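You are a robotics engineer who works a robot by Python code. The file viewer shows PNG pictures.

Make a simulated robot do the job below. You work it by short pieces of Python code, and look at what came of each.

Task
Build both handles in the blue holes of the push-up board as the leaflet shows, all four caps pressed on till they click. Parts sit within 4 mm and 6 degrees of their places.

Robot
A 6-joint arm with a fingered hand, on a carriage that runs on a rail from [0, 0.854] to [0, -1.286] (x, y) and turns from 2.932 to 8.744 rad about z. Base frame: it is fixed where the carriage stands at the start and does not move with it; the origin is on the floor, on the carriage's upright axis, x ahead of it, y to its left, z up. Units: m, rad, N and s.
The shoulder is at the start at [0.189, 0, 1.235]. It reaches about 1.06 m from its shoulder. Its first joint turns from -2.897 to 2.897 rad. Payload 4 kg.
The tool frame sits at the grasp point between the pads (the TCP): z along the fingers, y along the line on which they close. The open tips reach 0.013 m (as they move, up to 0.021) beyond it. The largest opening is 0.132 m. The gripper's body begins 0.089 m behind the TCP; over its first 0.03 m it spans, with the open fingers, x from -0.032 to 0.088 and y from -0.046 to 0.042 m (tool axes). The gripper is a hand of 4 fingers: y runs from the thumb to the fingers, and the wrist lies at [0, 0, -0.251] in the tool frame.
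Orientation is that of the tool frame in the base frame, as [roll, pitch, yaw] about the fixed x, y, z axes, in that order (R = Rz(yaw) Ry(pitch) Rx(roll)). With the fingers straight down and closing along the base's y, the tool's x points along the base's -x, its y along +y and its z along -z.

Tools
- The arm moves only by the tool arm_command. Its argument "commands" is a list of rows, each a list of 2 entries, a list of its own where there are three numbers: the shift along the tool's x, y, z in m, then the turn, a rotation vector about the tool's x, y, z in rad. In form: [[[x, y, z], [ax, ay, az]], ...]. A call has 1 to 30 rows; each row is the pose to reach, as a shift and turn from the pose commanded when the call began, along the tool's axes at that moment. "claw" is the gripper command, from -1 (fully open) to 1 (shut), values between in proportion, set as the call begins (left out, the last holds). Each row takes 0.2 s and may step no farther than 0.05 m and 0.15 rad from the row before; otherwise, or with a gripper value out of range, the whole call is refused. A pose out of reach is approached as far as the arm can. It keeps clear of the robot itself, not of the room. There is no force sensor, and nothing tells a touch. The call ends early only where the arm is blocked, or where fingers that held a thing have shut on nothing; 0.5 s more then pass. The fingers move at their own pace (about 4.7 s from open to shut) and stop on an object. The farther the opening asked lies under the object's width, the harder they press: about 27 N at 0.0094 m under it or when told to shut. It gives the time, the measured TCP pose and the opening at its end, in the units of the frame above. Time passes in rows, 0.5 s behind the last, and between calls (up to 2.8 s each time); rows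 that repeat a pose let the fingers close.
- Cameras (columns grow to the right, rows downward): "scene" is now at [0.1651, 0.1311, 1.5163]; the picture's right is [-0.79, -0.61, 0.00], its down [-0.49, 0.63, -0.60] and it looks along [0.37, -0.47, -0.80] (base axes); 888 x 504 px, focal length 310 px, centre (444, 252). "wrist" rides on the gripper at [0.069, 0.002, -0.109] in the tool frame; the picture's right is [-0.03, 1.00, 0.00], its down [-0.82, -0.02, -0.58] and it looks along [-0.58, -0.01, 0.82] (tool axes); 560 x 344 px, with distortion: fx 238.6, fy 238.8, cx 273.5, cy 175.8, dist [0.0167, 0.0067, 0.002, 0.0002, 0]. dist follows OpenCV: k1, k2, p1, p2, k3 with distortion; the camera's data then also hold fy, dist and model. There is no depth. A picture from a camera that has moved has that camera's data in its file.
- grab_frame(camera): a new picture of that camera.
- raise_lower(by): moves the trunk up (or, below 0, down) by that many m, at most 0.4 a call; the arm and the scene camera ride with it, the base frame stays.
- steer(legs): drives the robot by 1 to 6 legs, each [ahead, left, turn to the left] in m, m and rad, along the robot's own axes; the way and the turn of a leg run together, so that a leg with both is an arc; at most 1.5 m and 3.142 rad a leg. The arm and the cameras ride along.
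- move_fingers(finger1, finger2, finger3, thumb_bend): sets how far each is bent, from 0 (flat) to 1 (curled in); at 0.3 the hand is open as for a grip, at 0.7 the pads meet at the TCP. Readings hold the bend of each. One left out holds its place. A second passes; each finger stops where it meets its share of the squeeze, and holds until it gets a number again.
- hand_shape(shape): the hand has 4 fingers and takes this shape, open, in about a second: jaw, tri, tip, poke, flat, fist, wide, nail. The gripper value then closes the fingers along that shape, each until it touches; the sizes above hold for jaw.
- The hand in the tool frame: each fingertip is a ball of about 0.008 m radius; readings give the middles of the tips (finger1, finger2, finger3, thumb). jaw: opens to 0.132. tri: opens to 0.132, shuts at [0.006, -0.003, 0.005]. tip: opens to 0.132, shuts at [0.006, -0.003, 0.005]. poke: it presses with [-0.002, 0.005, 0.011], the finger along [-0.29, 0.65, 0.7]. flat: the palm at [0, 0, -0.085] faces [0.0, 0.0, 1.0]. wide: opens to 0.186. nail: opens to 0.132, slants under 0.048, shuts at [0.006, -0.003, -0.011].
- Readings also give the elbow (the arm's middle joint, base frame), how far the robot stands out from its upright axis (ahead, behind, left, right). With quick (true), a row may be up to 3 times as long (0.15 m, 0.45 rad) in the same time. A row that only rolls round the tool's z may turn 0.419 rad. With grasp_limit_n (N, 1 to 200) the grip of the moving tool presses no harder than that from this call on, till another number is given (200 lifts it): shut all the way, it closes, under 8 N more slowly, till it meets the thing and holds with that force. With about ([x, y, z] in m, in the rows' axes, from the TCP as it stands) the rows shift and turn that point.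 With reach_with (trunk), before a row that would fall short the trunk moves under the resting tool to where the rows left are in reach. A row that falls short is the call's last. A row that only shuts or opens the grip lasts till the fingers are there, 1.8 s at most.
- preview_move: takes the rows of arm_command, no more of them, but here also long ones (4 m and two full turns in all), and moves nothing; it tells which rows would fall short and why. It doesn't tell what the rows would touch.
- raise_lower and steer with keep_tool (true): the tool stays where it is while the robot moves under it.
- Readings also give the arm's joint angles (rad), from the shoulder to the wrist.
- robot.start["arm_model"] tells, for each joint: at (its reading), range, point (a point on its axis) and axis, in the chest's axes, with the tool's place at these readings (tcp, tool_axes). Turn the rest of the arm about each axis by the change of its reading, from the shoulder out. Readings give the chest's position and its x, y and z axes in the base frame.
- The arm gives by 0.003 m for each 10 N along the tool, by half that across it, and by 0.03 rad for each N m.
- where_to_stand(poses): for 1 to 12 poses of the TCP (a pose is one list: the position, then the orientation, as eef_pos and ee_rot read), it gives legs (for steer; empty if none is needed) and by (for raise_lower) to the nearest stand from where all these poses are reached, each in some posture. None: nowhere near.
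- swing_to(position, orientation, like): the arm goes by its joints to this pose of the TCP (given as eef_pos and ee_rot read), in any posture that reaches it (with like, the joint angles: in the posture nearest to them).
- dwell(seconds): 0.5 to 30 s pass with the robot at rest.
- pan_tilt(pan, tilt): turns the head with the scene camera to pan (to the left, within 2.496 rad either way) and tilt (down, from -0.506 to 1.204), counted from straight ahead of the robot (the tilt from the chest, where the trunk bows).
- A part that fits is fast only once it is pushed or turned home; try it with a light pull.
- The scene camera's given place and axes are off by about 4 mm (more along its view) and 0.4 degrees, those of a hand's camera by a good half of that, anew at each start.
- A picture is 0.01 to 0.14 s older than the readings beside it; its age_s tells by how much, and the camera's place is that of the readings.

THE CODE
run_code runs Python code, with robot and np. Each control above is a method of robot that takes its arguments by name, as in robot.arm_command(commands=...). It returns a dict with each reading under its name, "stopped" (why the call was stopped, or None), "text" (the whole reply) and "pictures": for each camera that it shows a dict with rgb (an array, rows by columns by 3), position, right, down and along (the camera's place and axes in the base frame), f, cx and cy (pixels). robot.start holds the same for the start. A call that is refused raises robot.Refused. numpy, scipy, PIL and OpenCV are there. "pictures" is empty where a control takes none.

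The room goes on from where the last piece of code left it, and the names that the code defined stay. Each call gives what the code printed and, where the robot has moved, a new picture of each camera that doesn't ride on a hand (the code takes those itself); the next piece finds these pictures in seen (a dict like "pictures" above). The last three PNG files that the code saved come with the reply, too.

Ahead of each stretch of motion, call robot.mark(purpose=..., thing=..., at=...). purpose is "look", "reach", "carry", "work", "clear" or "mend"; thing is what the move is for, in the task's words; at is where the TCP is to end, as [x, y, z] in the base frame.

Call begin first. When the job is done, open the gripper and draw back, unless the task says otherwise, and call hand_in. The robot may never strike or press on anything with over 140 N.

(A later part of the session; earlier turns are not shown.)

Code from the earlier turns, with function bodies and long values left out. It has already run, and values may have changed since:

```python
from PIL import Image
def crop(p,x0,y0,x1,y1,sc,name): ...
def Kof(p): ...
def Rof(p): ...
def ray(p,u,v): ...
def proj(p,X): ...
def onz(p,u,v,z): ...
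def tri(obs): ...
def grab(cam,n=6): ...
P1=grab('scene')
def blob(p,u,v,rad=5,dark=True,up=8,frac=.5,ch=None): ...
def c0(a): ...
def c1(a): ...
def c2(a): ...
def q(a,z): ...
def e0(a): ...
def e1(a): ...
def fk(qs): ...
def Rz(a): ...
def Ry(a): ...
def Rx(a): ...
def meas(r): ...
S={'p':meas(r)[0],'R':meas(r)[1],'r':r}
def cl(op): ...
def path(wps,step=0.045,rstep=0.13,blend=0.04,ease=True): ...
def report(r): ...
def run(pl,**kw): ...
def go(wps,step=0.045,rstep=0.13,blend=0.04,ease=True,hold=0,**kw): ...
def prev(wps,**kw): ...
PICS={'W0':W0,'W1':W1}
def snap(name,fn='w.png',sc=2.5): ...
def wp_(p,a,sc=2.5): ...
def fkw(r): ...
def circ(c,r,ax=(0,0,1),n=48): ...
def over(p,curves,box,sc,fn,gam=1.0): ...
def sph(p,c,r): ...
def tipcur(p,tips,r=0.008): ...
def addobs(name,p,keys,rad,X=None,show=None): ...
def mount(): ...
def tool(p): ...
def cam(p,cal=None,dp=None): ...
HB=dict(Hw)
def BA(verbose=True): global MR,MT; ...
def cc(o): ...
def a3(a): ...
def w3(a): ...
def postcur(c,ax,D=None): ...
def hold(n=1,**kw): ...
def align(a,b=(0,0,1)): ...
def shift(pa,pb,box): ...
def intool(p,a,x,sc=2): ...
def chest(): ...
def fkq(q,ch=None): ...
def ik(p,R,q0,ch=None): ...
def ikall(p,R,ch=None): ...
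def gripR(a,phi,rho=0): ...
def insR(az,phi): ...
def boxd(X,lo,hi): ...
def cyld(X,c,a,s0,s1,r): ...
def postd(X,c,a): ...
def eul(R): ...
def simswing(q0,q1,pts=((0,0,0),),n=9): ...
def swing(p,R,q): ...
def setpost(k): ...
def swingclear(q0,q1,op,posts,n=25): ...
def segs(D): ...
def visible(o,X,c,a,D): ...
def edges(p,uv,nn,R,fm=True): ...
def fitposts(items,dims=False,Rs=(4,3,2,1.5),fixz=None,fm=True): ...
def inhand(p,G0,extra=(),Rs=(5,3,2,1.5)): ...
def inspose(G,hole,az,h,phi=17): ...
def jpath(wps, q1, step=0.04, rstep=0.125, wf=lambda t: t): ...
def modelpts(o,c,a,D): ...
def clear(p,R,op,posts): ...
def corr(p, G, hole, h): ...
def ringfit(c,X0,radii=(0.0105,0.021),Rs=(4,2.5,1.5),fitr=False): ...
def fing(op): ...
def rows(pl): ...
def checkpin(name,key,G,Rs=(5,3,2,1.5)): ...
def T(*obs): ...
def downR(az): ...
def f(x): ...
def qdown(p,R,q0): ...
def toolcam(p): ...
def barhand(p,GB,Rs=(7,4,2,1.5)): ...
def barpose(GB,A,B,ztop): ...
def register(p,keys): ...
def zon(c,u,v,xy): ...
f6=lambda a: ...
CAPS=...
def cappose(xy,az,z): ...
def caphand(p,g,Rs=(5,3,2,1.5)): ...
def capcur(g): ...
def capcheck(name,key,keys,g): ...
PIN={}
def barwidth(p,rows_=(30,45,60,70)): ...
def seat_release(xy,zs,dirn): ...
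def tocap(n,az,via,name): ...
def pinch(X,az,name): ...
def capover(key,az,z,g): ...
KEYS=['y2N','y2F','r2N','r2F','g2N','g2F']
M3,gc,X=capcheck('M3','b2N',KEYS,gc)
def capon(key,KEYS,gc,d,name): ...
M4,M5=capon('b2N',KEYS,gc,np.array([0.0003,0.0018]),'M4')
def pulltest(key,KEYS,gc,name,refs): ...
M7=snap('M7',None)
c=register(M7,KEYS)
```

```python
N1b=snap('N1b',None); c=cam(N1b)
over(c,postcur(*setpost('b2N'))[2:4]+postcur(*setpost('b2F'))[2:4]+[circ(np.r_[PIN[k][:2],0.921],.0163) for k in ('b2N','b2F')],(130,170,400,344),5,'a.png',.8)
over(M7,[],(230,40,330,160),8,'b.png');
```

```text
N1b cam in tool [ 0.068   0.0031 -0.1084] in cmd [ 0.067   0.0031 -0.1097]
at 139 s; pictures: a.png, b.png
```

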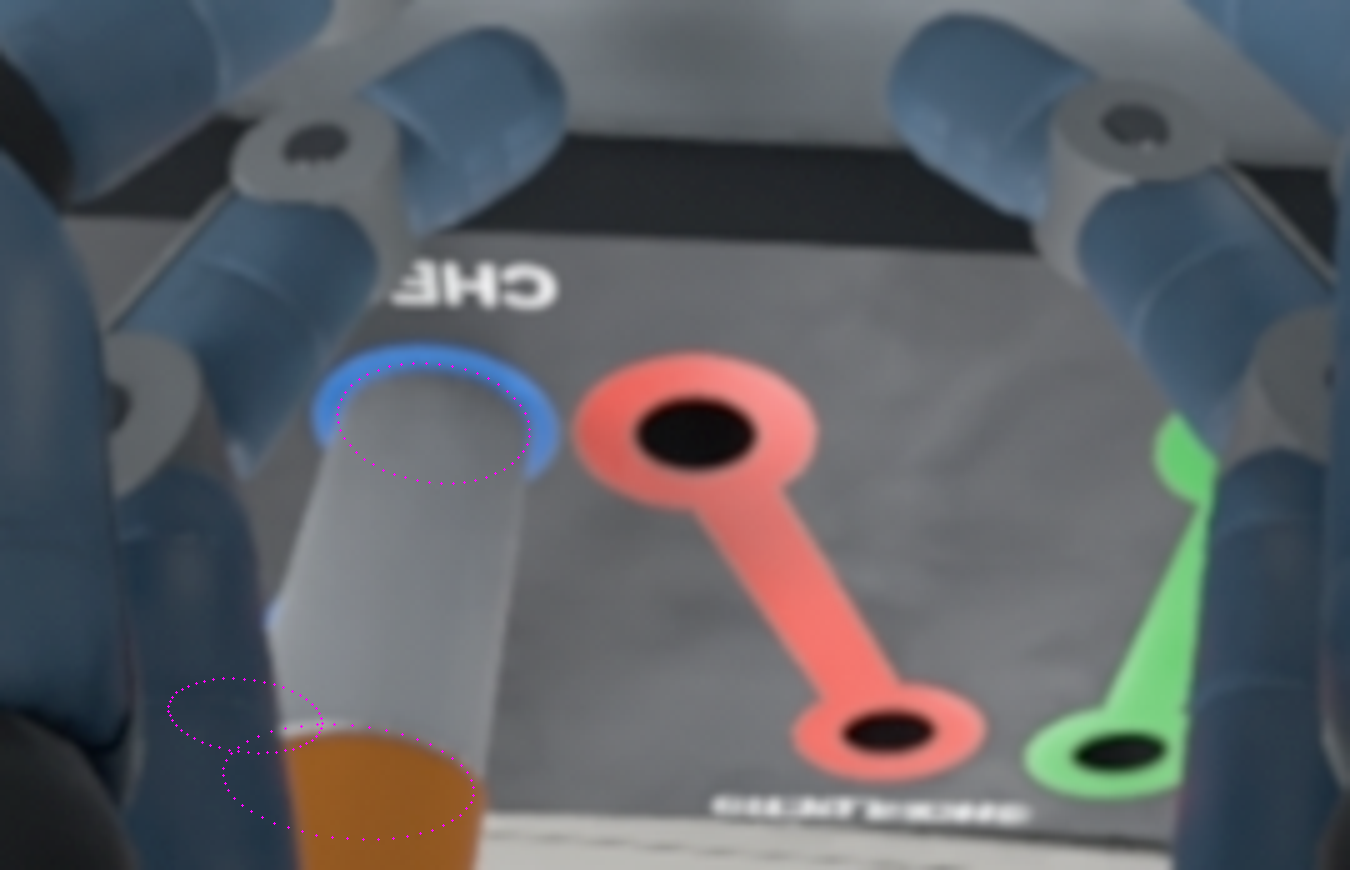

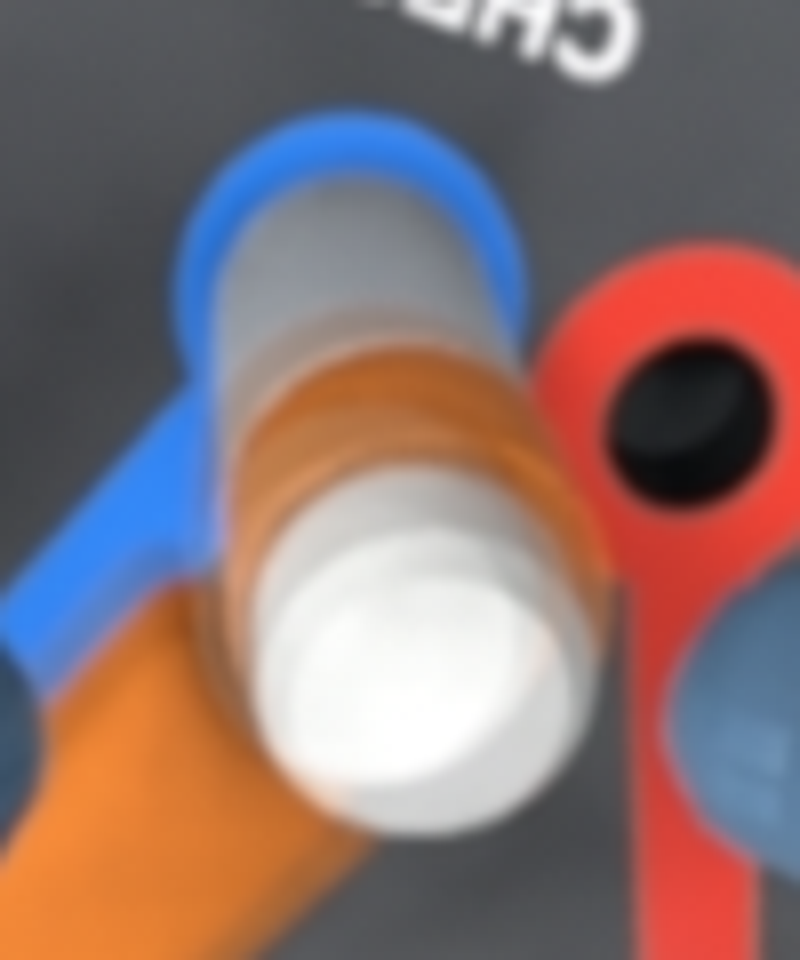

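```python
X=ringfit(cam(N1),[0.6041,-0.698,0.8313],(0.0137,))[0]; print(X)
g,gc=pinch(X,185,'N2')
```

```text
Traceback (most recent call last):
  File "code86", line 2, in <module>
    X=ringfit(cam(N1),[0.6041,-0.698,0.8313],(0.0137,))[0]; print(X)
                  ^^
NameError: name 'N1' is not defined
at 139 s; pictures: none, as the robot has not moved
```

```python
X=ringfit(cam(N1b),[0.6041,-0.698,0.8313],(0.0137,))[0]; print(X)
g,gc=pinch(X,185,'N2')
```

```text
[ 0.6042 -0.698   0.8313]
t 140.2 cmd [ 0.6222 -0.6969  0.8347] meas [ 0.6212 -0.6978  0.8341] d_mm [-1.  -0.9 -0.6] drot [ 0.0003  0.003  -0.0007] open 0.037 bend [0.59, 0.59, 0.59, 0.59] stop None
N2a cam in tool [ 0.0689  0.0025 -0.1109] in cmd [ 0.0696  0.0017 -0.1105]
cap [0.0178 0.0009 0.0005] [0.0112] 38 [0.0177 0.0009 0.0008]
t 142.4 cmd [ 0.6222 -0.6969  0.8347] meas [ 0.6214 -0.698   0.8339] d_mm [-0.8 -1.1 -0.8] drot [ 0.0003  0.003  -0.0007] open 0.0127 bend [0.63, 0.72, 0.71, 0.64] stop None
[[0.0172, 0.0202, 0.0042], [-0.0188, 0.0034, 0.0047], [-0.0176, -0.006, 0.0057], [0.0183, -0.0168, 0.0046]]
N2b cam in tool [ 0.069   0.0027 -0.1109] in cmd [ 0.0695  0.0017 -0.1103]
cap [0.0174 0.0017 0.0005] [0.0113] 45 [ 0.0179  0.0017 -0.0006]
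[0.318, 0.939, 0.0, 2.065, -0.01, 0.141, -1.967]
at 142 s; pictures: scene, a.png
```

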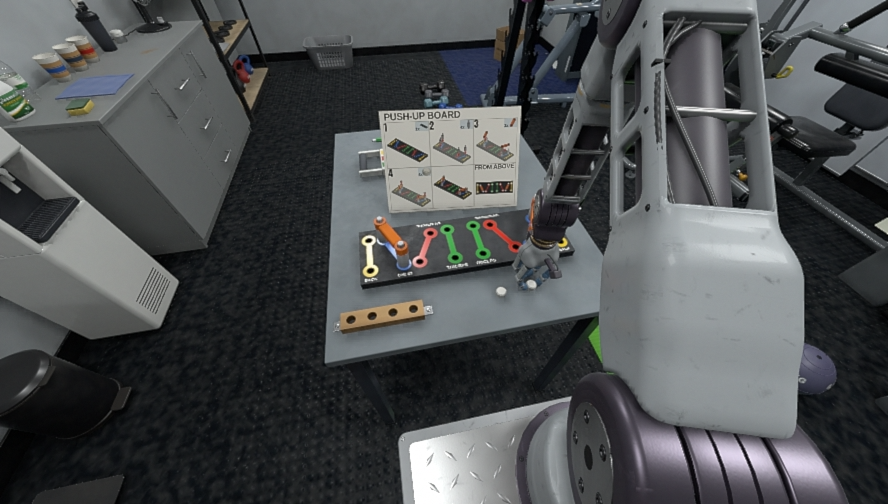

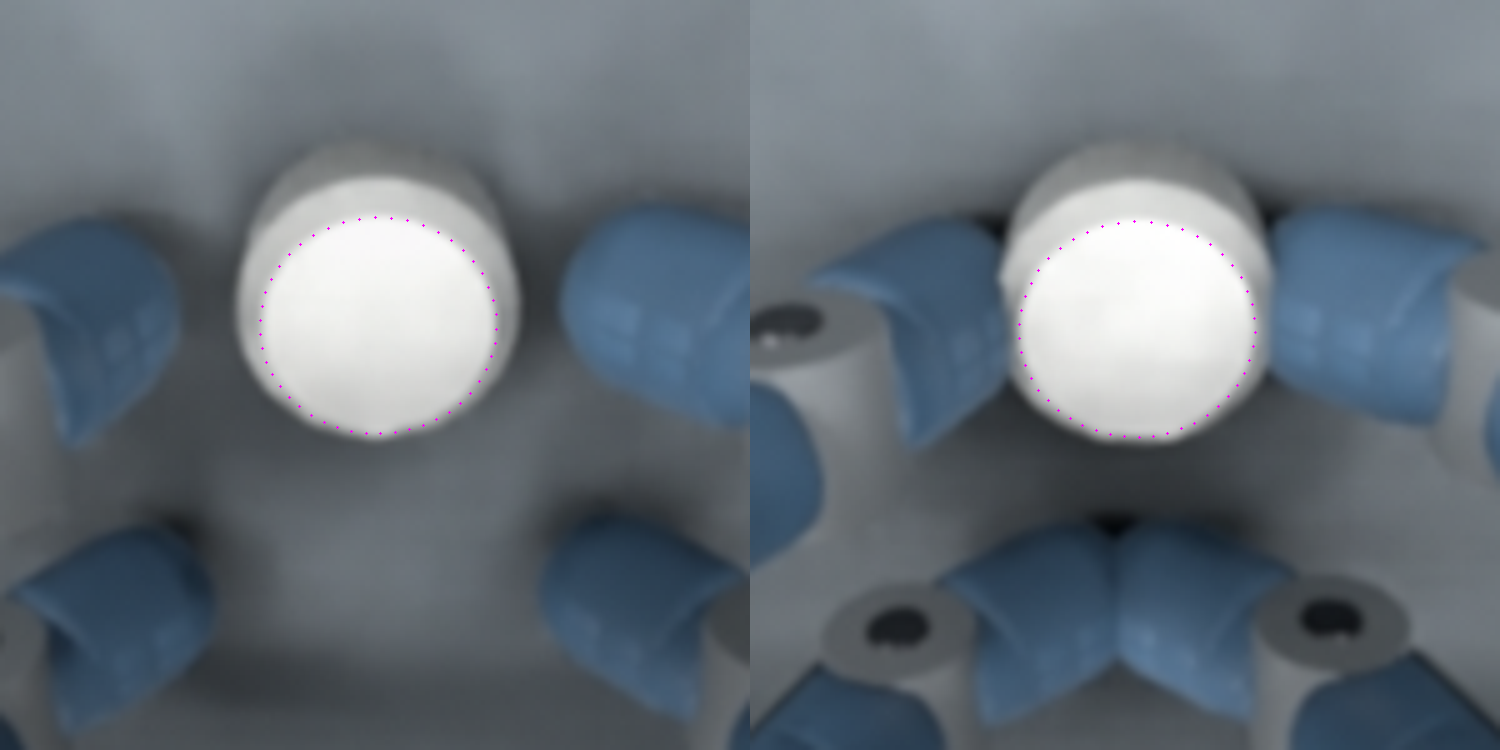

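```python
pt,Rt=capover('bF',190,0.954,gc)
robot.mark(purpose='carry',thing='cap onto the far left post',at=[float(pt[0]),float(pt[1]),0.936])
r=go([(S['p']+[0.004,0.02,0.075],None),([0.74,-0.51,0.975],None),(pt+[-.004,-.008,0.03],Rt),(pt,Rt)],step=0.042,blend=.025); print(r['fingertips'])
KEYL=['yN','yF','rN','rF','g1N','g1F']
N3,gc,X=capcheck('N3','bF',KEYL,gc); print((X-PIN['bF'])*1e3)
```

```text
t 145.8 cmd [ 0.8426 -0.3275  0.954 ] meas [ 0.8424 -0.3293  0.9536] d_mm [-0.2 -1.8 -0.4] drot [-0.0004 -0.0011  0.0031] open 0.0127 bend [0.63, 0.72, 0.71, 0.64] stop None
[[0.0172, 0.0202, 0.0042], [-0.0188, 0.0034, 0.0047], [-0.0176, -0.006, 0.0057], [0.0183, -0.0168, 0.0046]]
N3 cam in tool [ 0.0693  0.0014 -0.1093] in cmd [ 0.0699 -0.0005 -0.1088]
cap [0.0175 0.0016 0.0005] [0.0113] 51 [ 0.0181  0.0016 -0.0008]
reg ['yF', 'rF', 'g1F'] [ 0.4  0.7  0.5  0.3 -0.1 -1.6] [ 0.02  0.08  0.05  0.05 -0.03 -0.09]
cap bottom [ 0.8252 -0.3301  0.9401] off mm [ 0.3 -1.5] cmd err [ 0.1 -1.2 -0.1]
[ 0.3107 -1.2022  7.2541]
at 146 s; pictures: scene, a.png
```

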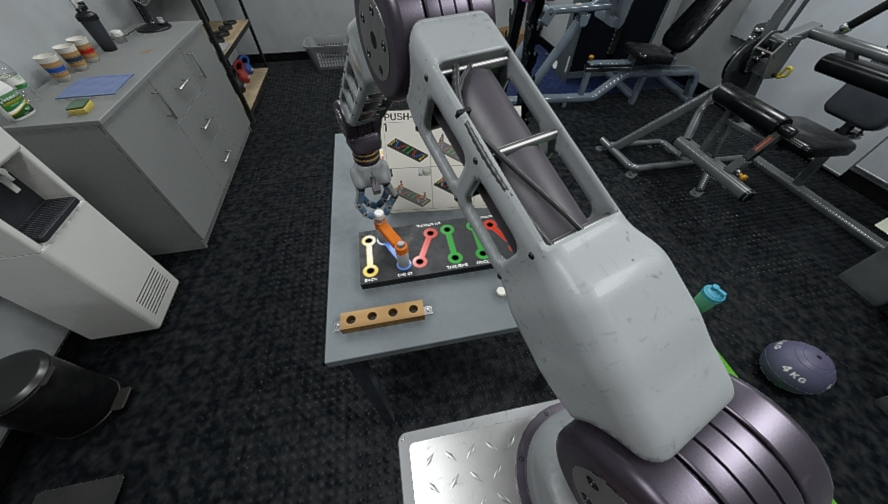

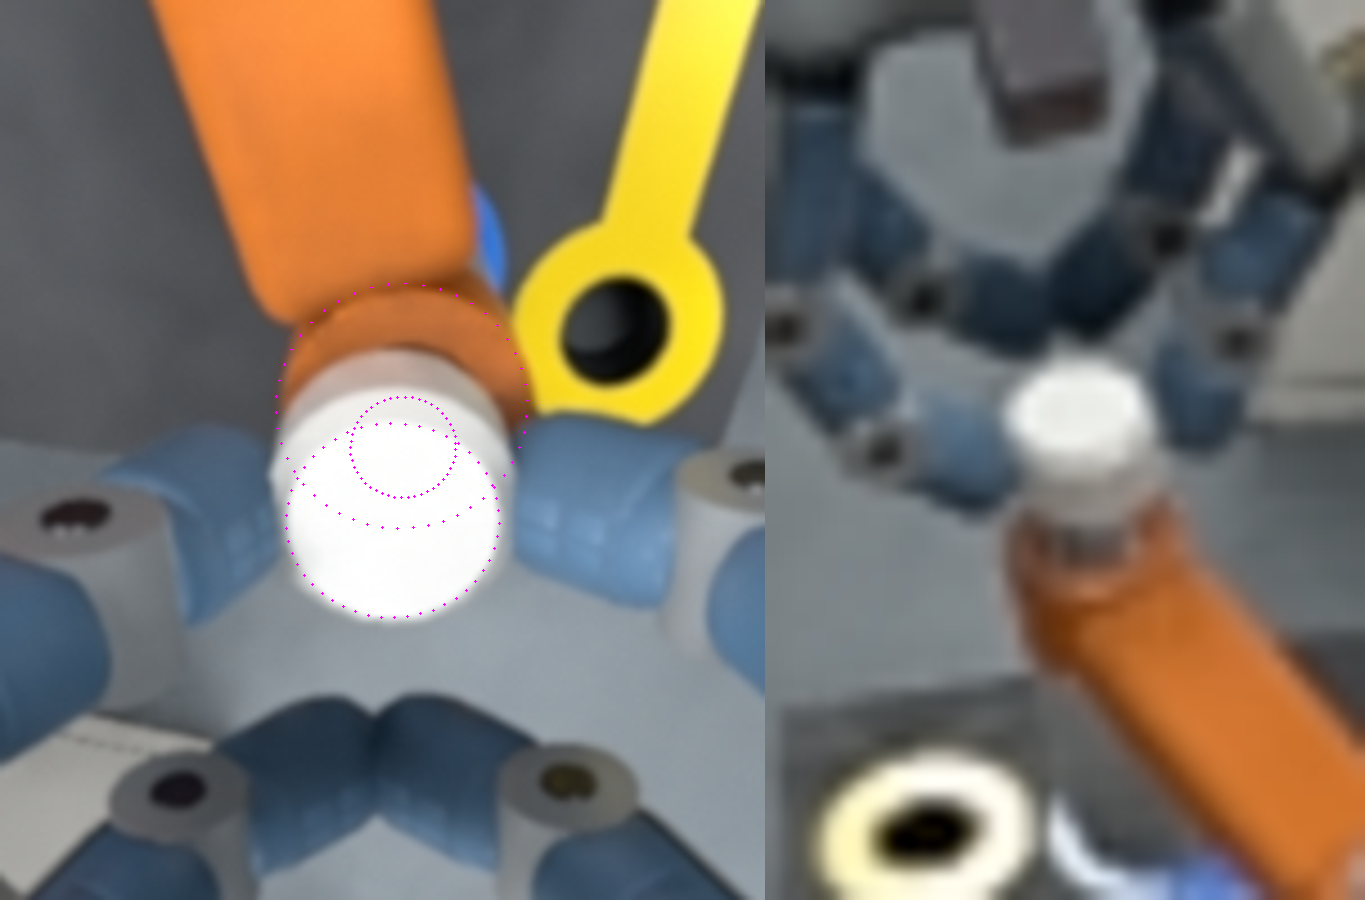

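```python
PIN['bF'][:2]=HB['bF'][:2]+[0.0002,0.0001]
N4,N5=capon('bF',KEYL,gc,np.array([0.0,0.0012]),'N4')
if N5 is not None: N6=pulltest('bF',KEYL,gc,'N6',(N4,N5)); print([(round(cam(q_)['tcp'][2],4),np.mean(barwidth(q_))) for q_ in (N3,N4,N5,N6)])
```

```text
t 147.1 cmd [ 0.8426 -0.3263  0.939 ] meas [ 0.8425 -0.3272  0.938 ] d_mm [-0.1 -0.9 -1. ] drot [-0.0004 -0.0011  0.0031] open 0.0127 bend [0.63, 0.72, 0.71, 0.64] stop None
N4a cam in tool [ 0.0692  0.0009 -0.1094] in cmd [ 0.0695 -0.0001 -0.1083]
cap [0.0174 0.0017 0.0005] [0.0113] 56 [ 0.0179  0.0017 -0.0006]
reg ['yF', 'rF', 'g1F'] [ 0.2  0.7  1.   0.7 -0.  -1.3] [ 0.06  0.1  -0.08 -0.01  0.05 -0.05]
cap bottom [ 0.8254 -0.3282  0.925 ] off mm [0.5 0.4] cmd err [ 0.2 -0.6 -0.2]
[ 0.3082  0.3328 -7.7924]
t 148.2 cmd [ 0.8424 -0.3264  0.9275] meas [ 0.8431 -0.3268  0.934 ] d_mm [ 0.7 -0.4  6.5] drot [ 0.0057 -0.      0.0001] open 0.0134 bend [0.64, 0.72, 0.71, 0.64] stop None
[[0.0178, 0.019, 0.003], [-0.0181, 0.002, 0.0047], [-0.0172, -0.006, 0.0038], [0.018, -0.0161, 0.0049]]
N4b cam in tool [ 0.0686  0.0016 -0.1104] in cmd [ 0.0681  0.0005 -0.1168]
cap [0.0161 0.0012 0.0005] [0.0115] 54 [ 0.0174  0.0012 -0.0021]
reg ['yF', 'rF', 'g1F'] [-0.1  0.4  1.   0.2  0.1  0.1] [ 0.07  0.03 -0.09 -0.02  0.04  0.02]
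cap bottom [ 0.8272 -0.3279  0.9216] off mm [2.4 0.7] cmd err [0.9 0.1 7.9]
t 149.4 cmd [ 0.8424 -0.3264  0.9425] meas [ 0.8418 -0.3284  0.9418] d_mm [-0.6 -2.  -0.7] drot [-0.0001 -0.0031  0.0041] open 0.0131 bend [0.64, 0.72, 0.71, 0.64] stop None
N6 cam in tool [ 0.0687  0.0016 -0.1101] in cmd [ 0.0699 -0.0004 -0.1092]
cap [0.0169 0.0014 0.0005] [0.0114] 58 [ 0.0177  0.0014 -0.0012]
reg ['yF', 'rF', 'g1F'] [-0.4  1.   0.5  0.5  0.2 -1.4] [ 0.05  0.06 -0.    0.03 -0.   -0.08]
cap bottom [ 0.8248 -0.3289  0.9286] off mm [-0.  -0.2] cmd err [-0.8 -0.9 -0. ]
[(np.float64(0.9539), np.float64(57.40625)), (np.float64(0.9388), np.float64(64.28125)), (np.float64(0.9354), np.float64(65.90625)), (np.float64(0.9425), np.float64(65.15625))]
at 149 s; pictures: scene, b.png, a.png
```

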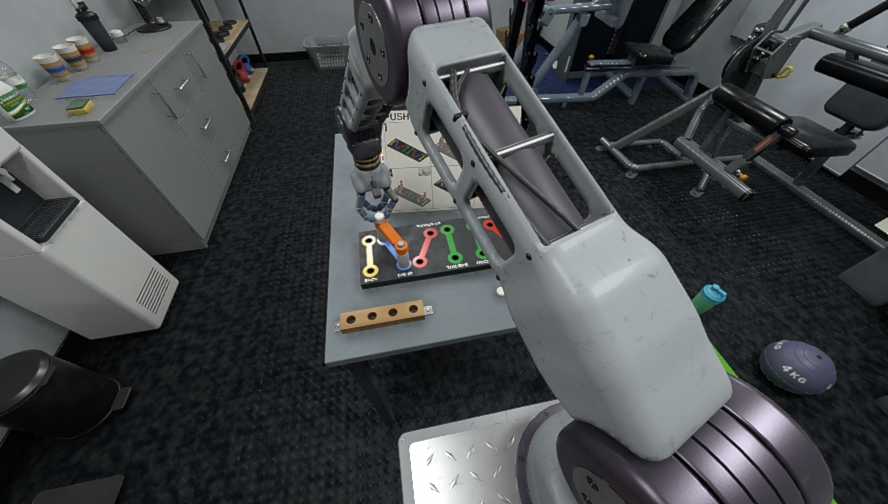

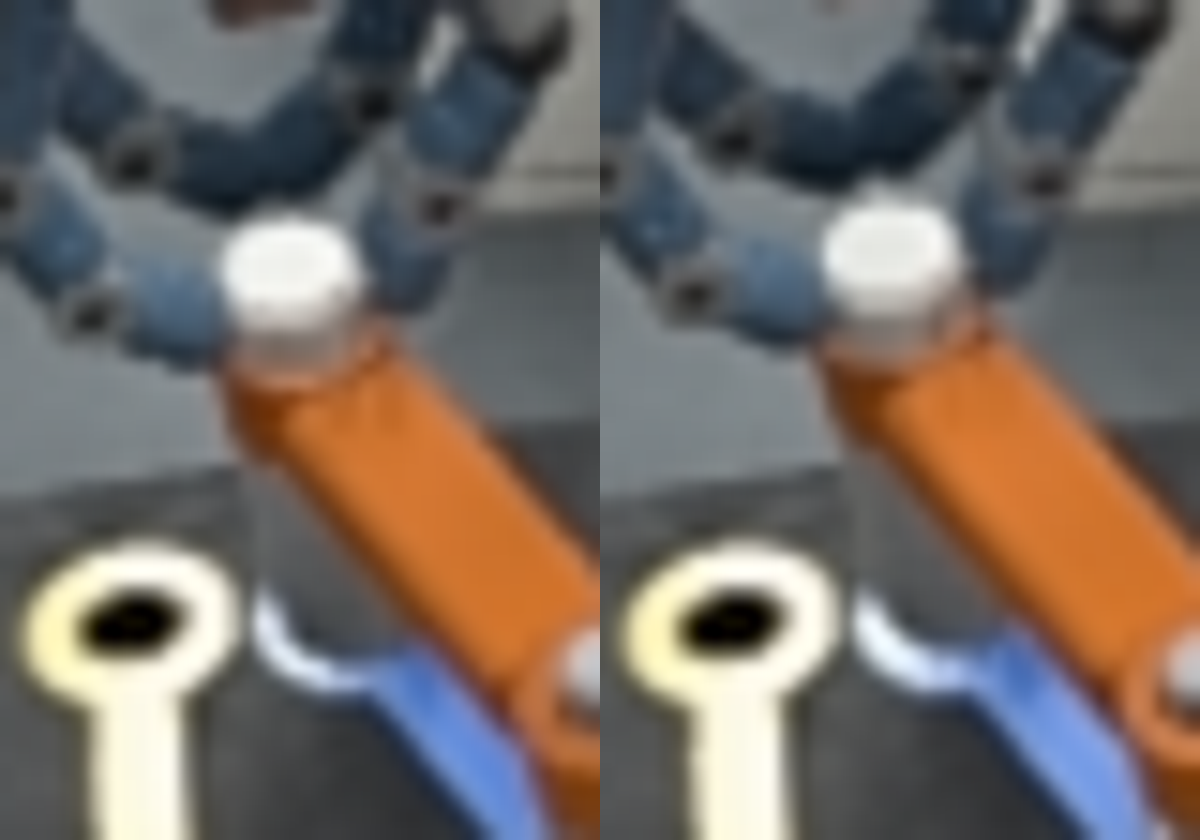

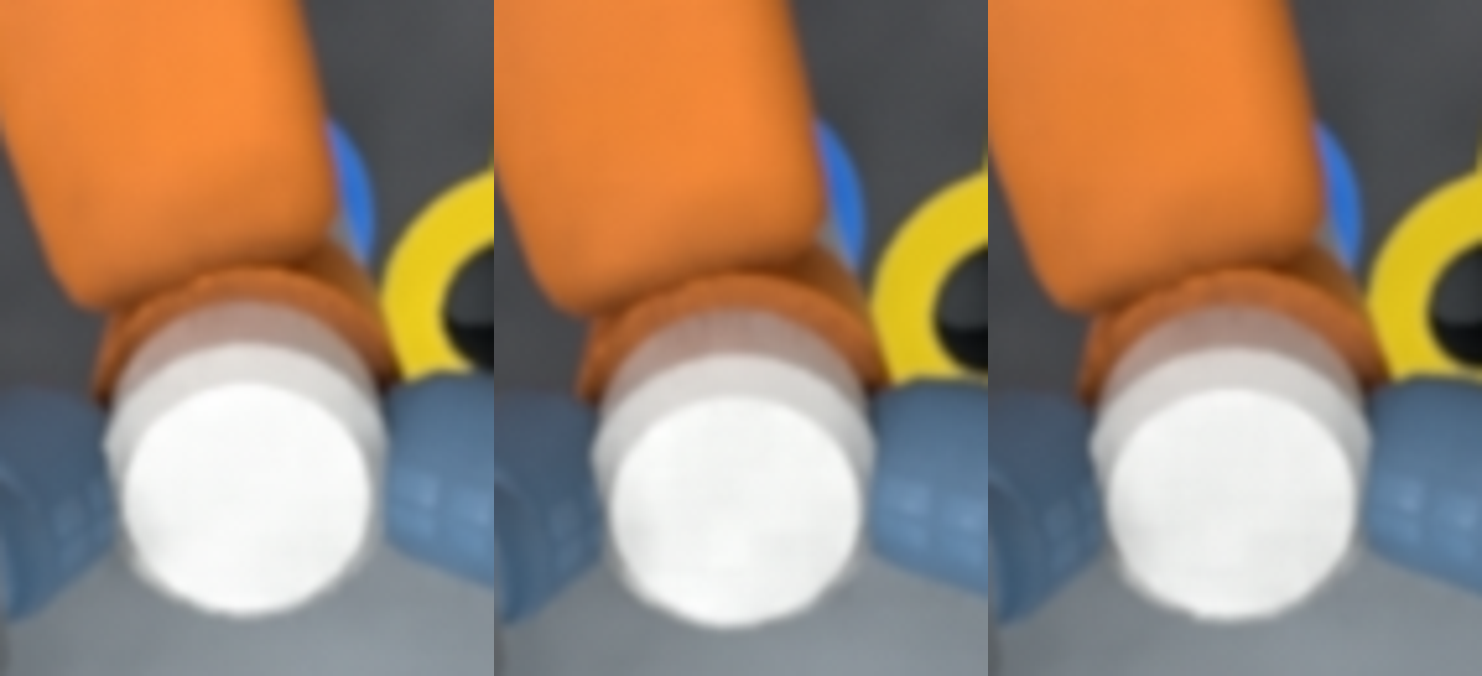

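```python
def seat_release(xy,zs,dirn,op=0.044):
    R=S['R']
    robot.mark(purpose='work',thing='press the capped post back down',at=[float(xy[0]),float(xy[1]),zs])
    run([(np.r_[xy,z],R) for z in (zs,zs-0.005)])
    robot.mark(purpose='clear',thing='cap',at=[float(xy[0]),float(xy[1]),0.975])
    return run([(np.r_[xy,zs-0.001],R)]*6+[(np.r_[xy,zs+.006],R),(np.r_[xy,zs+.022],R),(np.r_[xy+np.array(dirn)*.006,zs+.04],R)],claw=cl(op))
r=seat_release(np.array([0.8424,-0.3266]),0.9365,(-.4,-1))
N7=snap('N7',None); crop(N7,100,0,430,280,3.3,'b.png')
X=tocap(1,170,[0.79,-0.41,0.99],'O1')
X=ringfit(cam(PICS['O1']),np.r_[CAPS[1][:2]+[.001,0],0.8313],(0.0137,))[0]; print(X)
```

```text
t 150.0 cmd [ 0.8424 -0.3266  0.9315] meas [ 0.8437 -0.3265  0.9373] d_mm [1.3 0.1 5.8] drot [ 0.0024 -0.0046  0.0041] open 0.0132 bend [0.64, 0.72, 0.71, 0.64] stop None
t 152.4 cmd [ 0.84   -0.3326  0.9765] meas [ 0.8397 -0.3345  0.9757] d_mm [-0.3 -1.9 -0.8] drot [-0.0001 -0.0031  0.0041] open 0.0455 bend [0.56, 0.57, 0.57, 0.56] stop None
N7 cam in tool [ 0.0669  0.0011 -0.1108] in cmd [ 0.0679 -0.0009 -0.1098]
[35.1, 39.8, 53.4, 52.1, 66.5, 86.8, 101.8, 94.5, 85.5, 65.1, 43.2, 34.2]
t 155.3 cmd [ 0.6155 -0.6167  0.868 ] meas [ 0.6144 -0.6164  0.8663] d_mm [-1.1  0.3 -1.7] drot [-0.0029 -0.0015 -0.0041] open 0.0455 bend [0.57, 0.57, 0.57, 0.56] stop None
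[0.145, 0.845, 0.0, 2.173, -0.017, 0.122, -1.525]
O1 cam in tool [ 0.0692 -0.0004 -0.1083] in cmd [ 0.0706  0.0003 -0.1065]
(array([ 0.5989, -0.6129,  0.8338]), array([0.0115]), 32)
[ 0.598  -0.6125  0.8313]
at 155 s; pictures: scene, b.png, a.png
```

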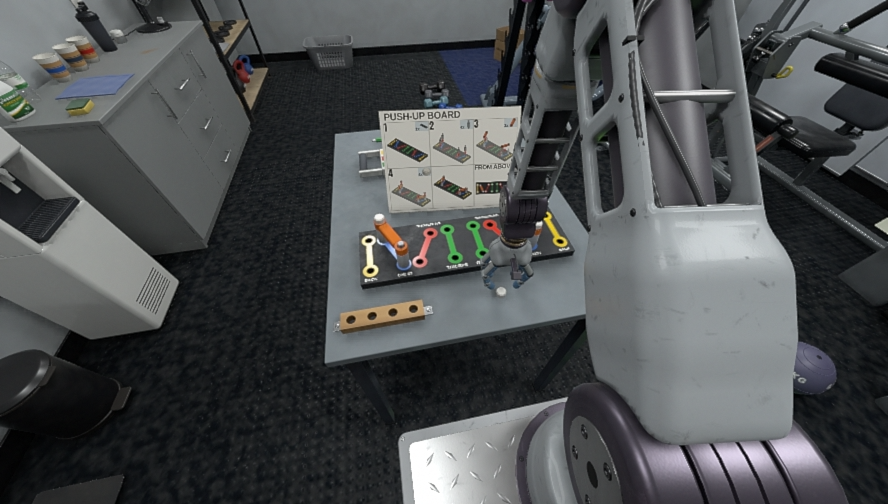

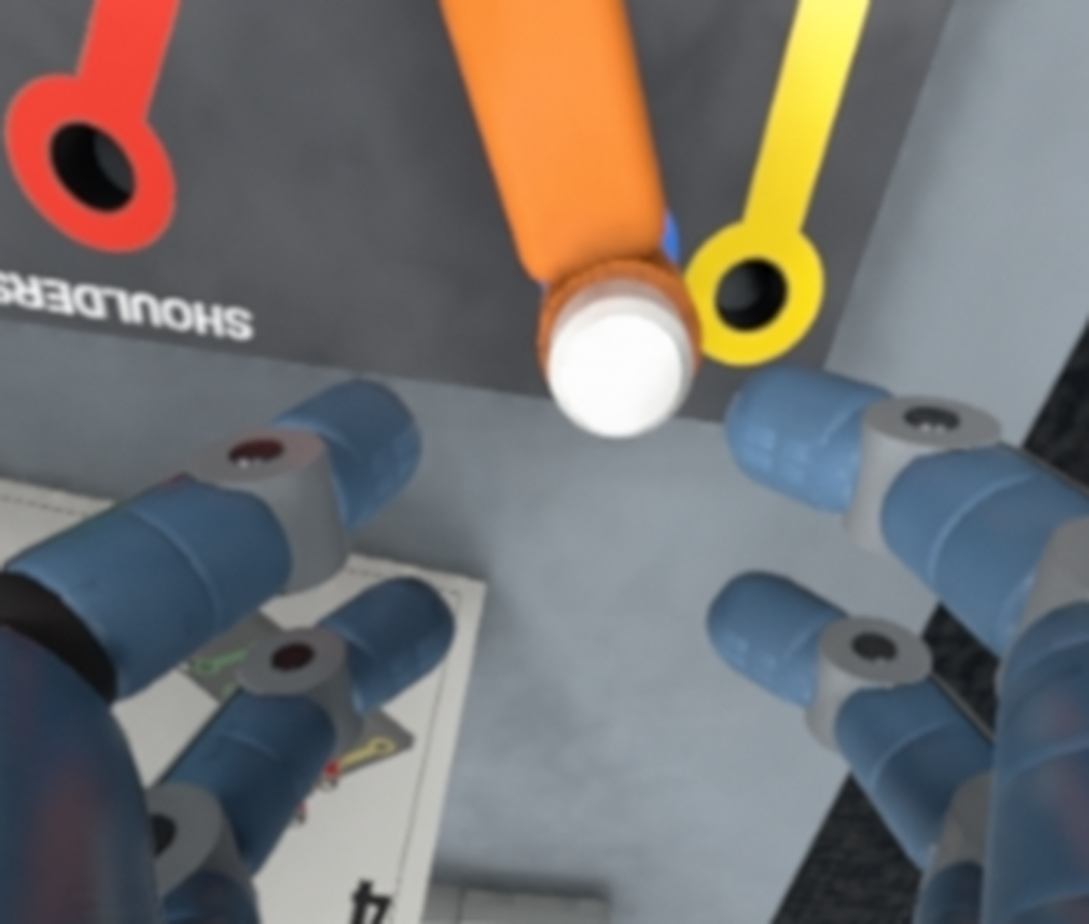

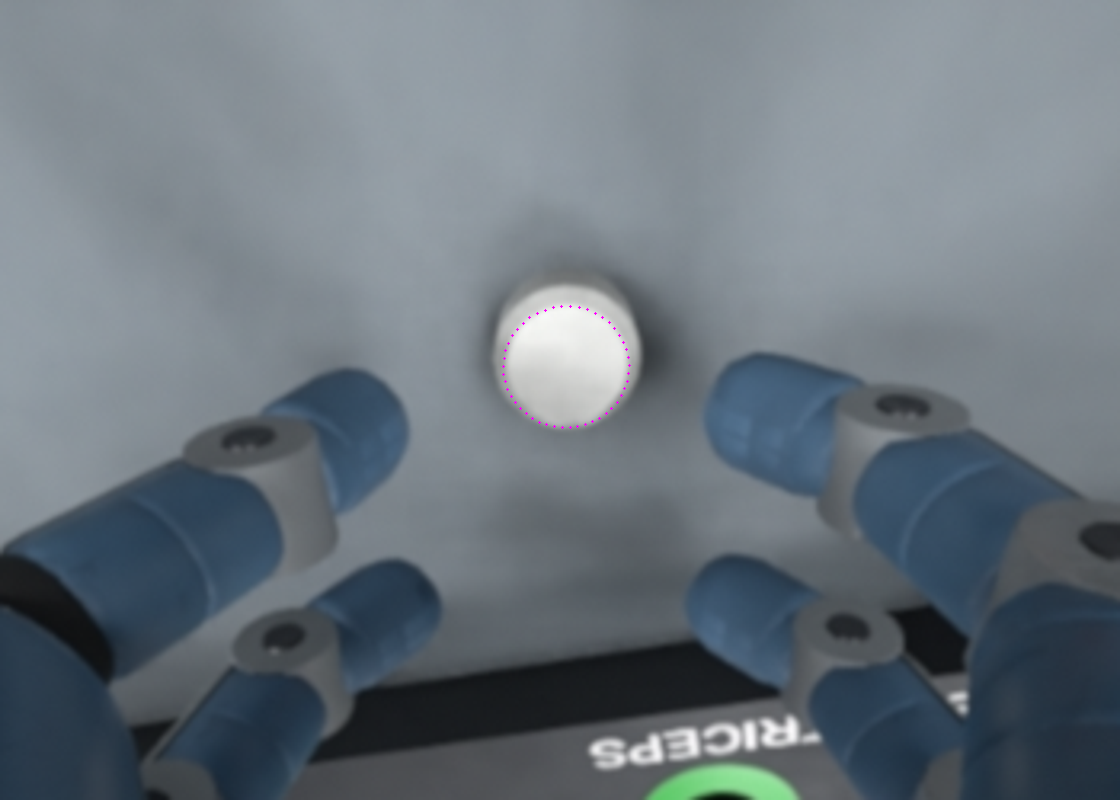

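```python
g,gc=pinch(np.array([0.5987,-0.6127,0.8338]),170,'O2')
if gc is not None and abs(gc[0]-0.0185)<0.002:
    crop(PICS['O2b'],200,70,350,220,4,'b.png')
    pt,Rt=capover('bN',160,0.954,gc)
    robot.mark(purpose='carry',thing='cap onto the near left post',at=[float(pt[0]),float(pt[1]),0.936])
    r=go([(S['p']+[0.004,0.015,0.08],None),([0.69,-0.48,0.975],downR(164)),(pt+[-.003,-.008,0.03],Rt),(pt,Rt)],step=0.042,blend=.025); print(r['fingertips'])
    O3,gc,X=capcheck('O3','bN',KEYL,gc); print((X-PIN['bN'])*1e3)
```

```text
t 156.5 cmd [ 0.6163 -0.6163  0.8347] meas [ 0.6162 -0.6177  0.8359] d_mm [-0.1 -1.4  1.2] drot [-0.0029 -0.0015 -0.0041] open 0.0455 bend [0.57, 0.57, 0.57, 0.56] stop None
O2a cam in tool [ 0.0676  0.0012 -0.109 ] in cmd [ 0.0677  0.0004 -0.1101]
cap [0.0192 0.0018 0.0005] [0.0113] 29 [ 0.0197  0.0018 -0.0006]
t 158.7 cmd [ 0.6163 -0.6163  0.8347] meas [ 0.6162 -0.6184  0.8343] d_mm [-0.1 -2.1 -0.4] drot [-0.0029 -0.0015 -0.0041] open 0.016 bend [0.64, 0.71, 0.72, 0.63] stop None
[[0.0182, 0.0196, 0.0039], [-0.0183, 0.0064, 0.0037], [-0.0179, -0.0045, 0.0047], [0.0176, -0.018, 0.004]]
O2b cam in tool [ 0.068   0.0023 -0.1112] in cmd [ 0.068   0.0008 -0.1107]
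cap [0.0185 0.0004 0.0005] [0.0114] 49 [ 0.0193  0.0004 -0.0013]
[0.145, 0.923, 0.0, 2.138, -0.03, 0.079, -1.515]
t 161.3 cmd [ 0.743  -0.3815  0.954 ] meas [ 0.7426 -0.3799  0.9536] d_mm [-0.4  1.6 -0.4] drot [ 0.0018  0.0004 -0.0015] open 0.016 bend [0.64, 0.71, 0.72, 0.63] stop None
[[0.0182, 0.0196, 0.0039], [-0.0183, 0.0064, 0.0037], [-0.0179, -0.0045, 0.0047], [0.0176, -0.018, 0.004]]
O3 cam in tool [ 0.0673  0.0004 -0.1103] in cmd [ 0.0681  0.0017 -0.11  ]
cap [0.0185 0.0004 0.0005] [0.0114] 46 [ 0.0192  0.0004 -0.0011]
reg ['yN', 'yF', 'rN', 'rF', 'g1N', 'g1F'] [-0.4 -0.1  0.1  0.9 -0.1  0.1] [-0.09  0.04  0.11  0.09 -0.17 -0.01  0.25  0.12 -0.11 -0.19  0.15 -0.1 ]
cap bottom [ 0.7256 -0.3741  0.9402] off mm [0.5 0.9] cmd err [-0.2  0.7 -0. ]
[0.0433 0.6305 7.412 ]
at 161 s; pictures: scene, b.png, a.png
```

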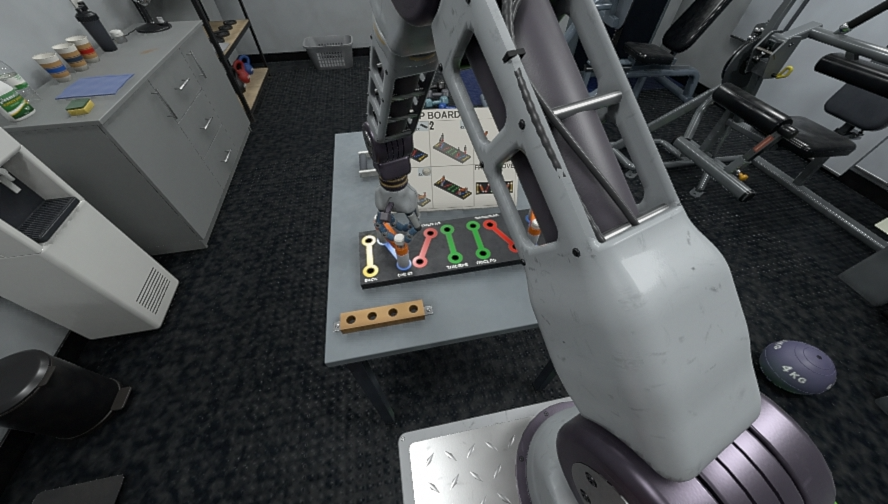

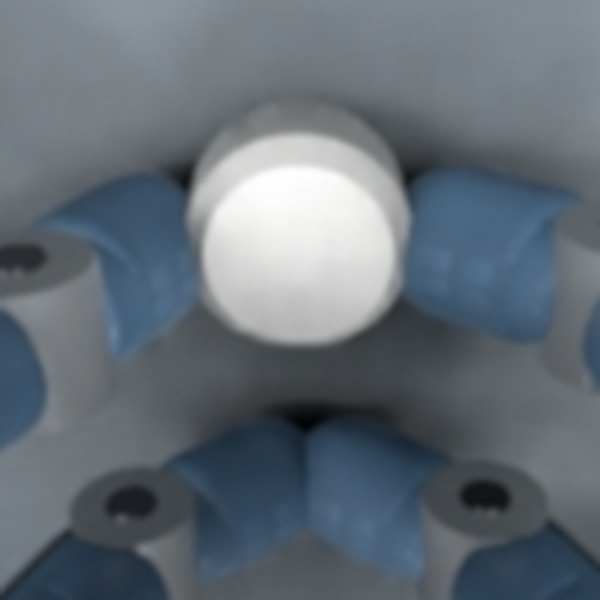

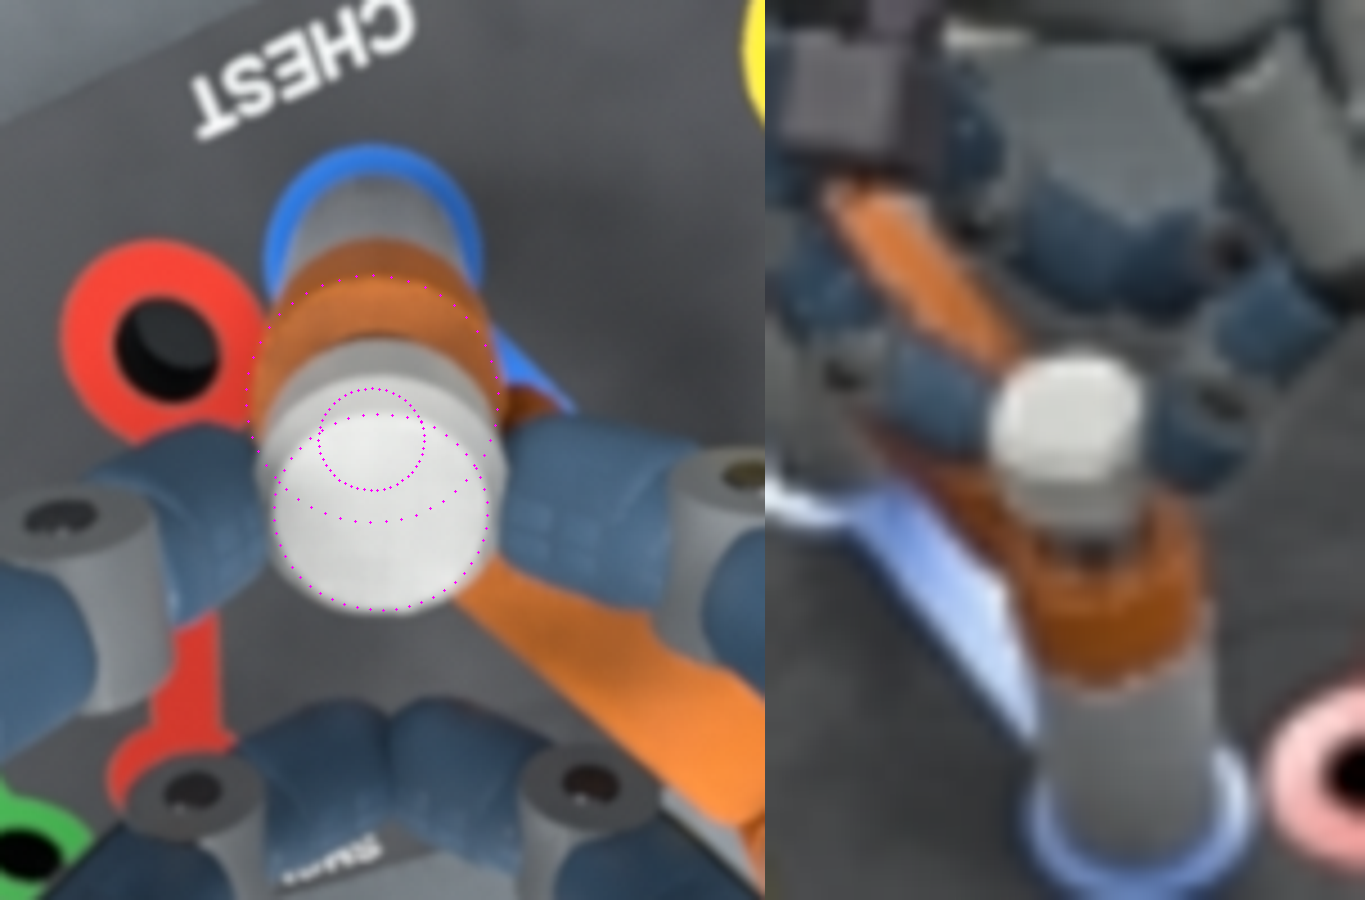

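```python
O4,O5=capon('bN',KEYL,gc,np.array([-0.0002,-0.0004]),'O4')
if O5 is not None: O6=pulltest('bN',KEYL,gc,'O6',(O4,O5))
```

```text
t 162.6 cmd [ 0.7428 -0.3819  0.939 ] meas [ 0.7426 -0.3815  0.938 ] d_mm [-0.2  0.4 -1. ] drot [ 0.0018  0.0004 -0.0015] open 0.016 bend [0.64, 0.71, 0.72, 0.63] stop None
O4a cam in tool [ 0.0686  0.0021 -0.11  ] in cmd [ 0.0689  0.0023 -0.1091]
cap [0.0186 0.0004 0.0005] [0.0113] 45 [ 0.0192  0.0004 -0.0008]
reg ['yN', 'yF', 'rN', 'g1N', 'g1F'] [-0.1  0.1  0.2  1.9 -0.2 -0. ] [-0.07  0.02  0.28  0.06 -0.09  0.04  0.04 -0.   -0.06 -0.19]
cap bottom [ 0.7255 -0.3744  0.9246] off mm [0.4 0.6] cmd err [-0.   0.7 -0.6]
[-0.0457  0.3347 -8.1955]
t 163.7 cmd [ 0.7428 -0.3821  0.9275] meas [ 0.7421 -0.3805  0.9349] d_mm [-0.7  1.6  7.4] drot [ 0.0077  0.0047 -0.0015] open 0.0153 bend [0.65, 0.71, 0.72, 0.63] stop None
[[0.0185, 0.0174, 0.0034], [-0.0183, 0.0064, 0.0037], [-0.0179, -0.0045, 0.0047], [0.0176, -0.018, 0.004]]
O4b cam in tool [ 0.0657  0.0004 -0.1092] in cmd [ 0.0662  0.0011 -0.1171]
cap [ 0.0175 -0.0001  0.0005] [0.0118] 34 [ 0.0199  0.     -0.0046]
reg ['yN', 'yF', 'rN', 'g1N', 'g1F'] [-0.   0.1  0.1  1.2 -0.5  0.3] [-0.08  0.03  0.19  0.05 -0.11  0.01  0.01 -0.08  0.07 -0.03]
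cap bottom [ 0.727  -0.3754  0.9211] off mm [ 2.  -0.4] cmd err [0.7 0.6 7.3]
t 164.6 cmd [ 0.7428 -0.3821  0.9425] meas [ 0.743  -0.3833  0.9414] d_mm [ 0.2 -1.2 -1.1] drot [ 0.0006 -0.0002 -0.0005] open 0.0151 bend [0.65, 0.71, 0.72, 0.63] stop None
O6 cam in tool [ 0.0688  0.0025 -0.1104] in cmd [ 0.0682  0.0013 -0.1093]
cap [0.0182 0.0003 0.0005] [0.0116] 36 [ 0.0197  0.0003 -0.0027]
reg ['yN', 'yF', 'rN', 'g1N', 'g1F'] [-0.8  0.3 -0.1  1.5  0.1  0.2] [-0.07  0.01  0.17  0.06 -0.08  0.04 -0.03 -0.08  0.09 -0.1 ]
cap bottom [ 0.7256 -0.376   0.9279] off mm [ 0.5 -1. ] cmd err [-0.3 -0.5 -0.8]
at 165 s; pictures: scene, b.png, a.png
```

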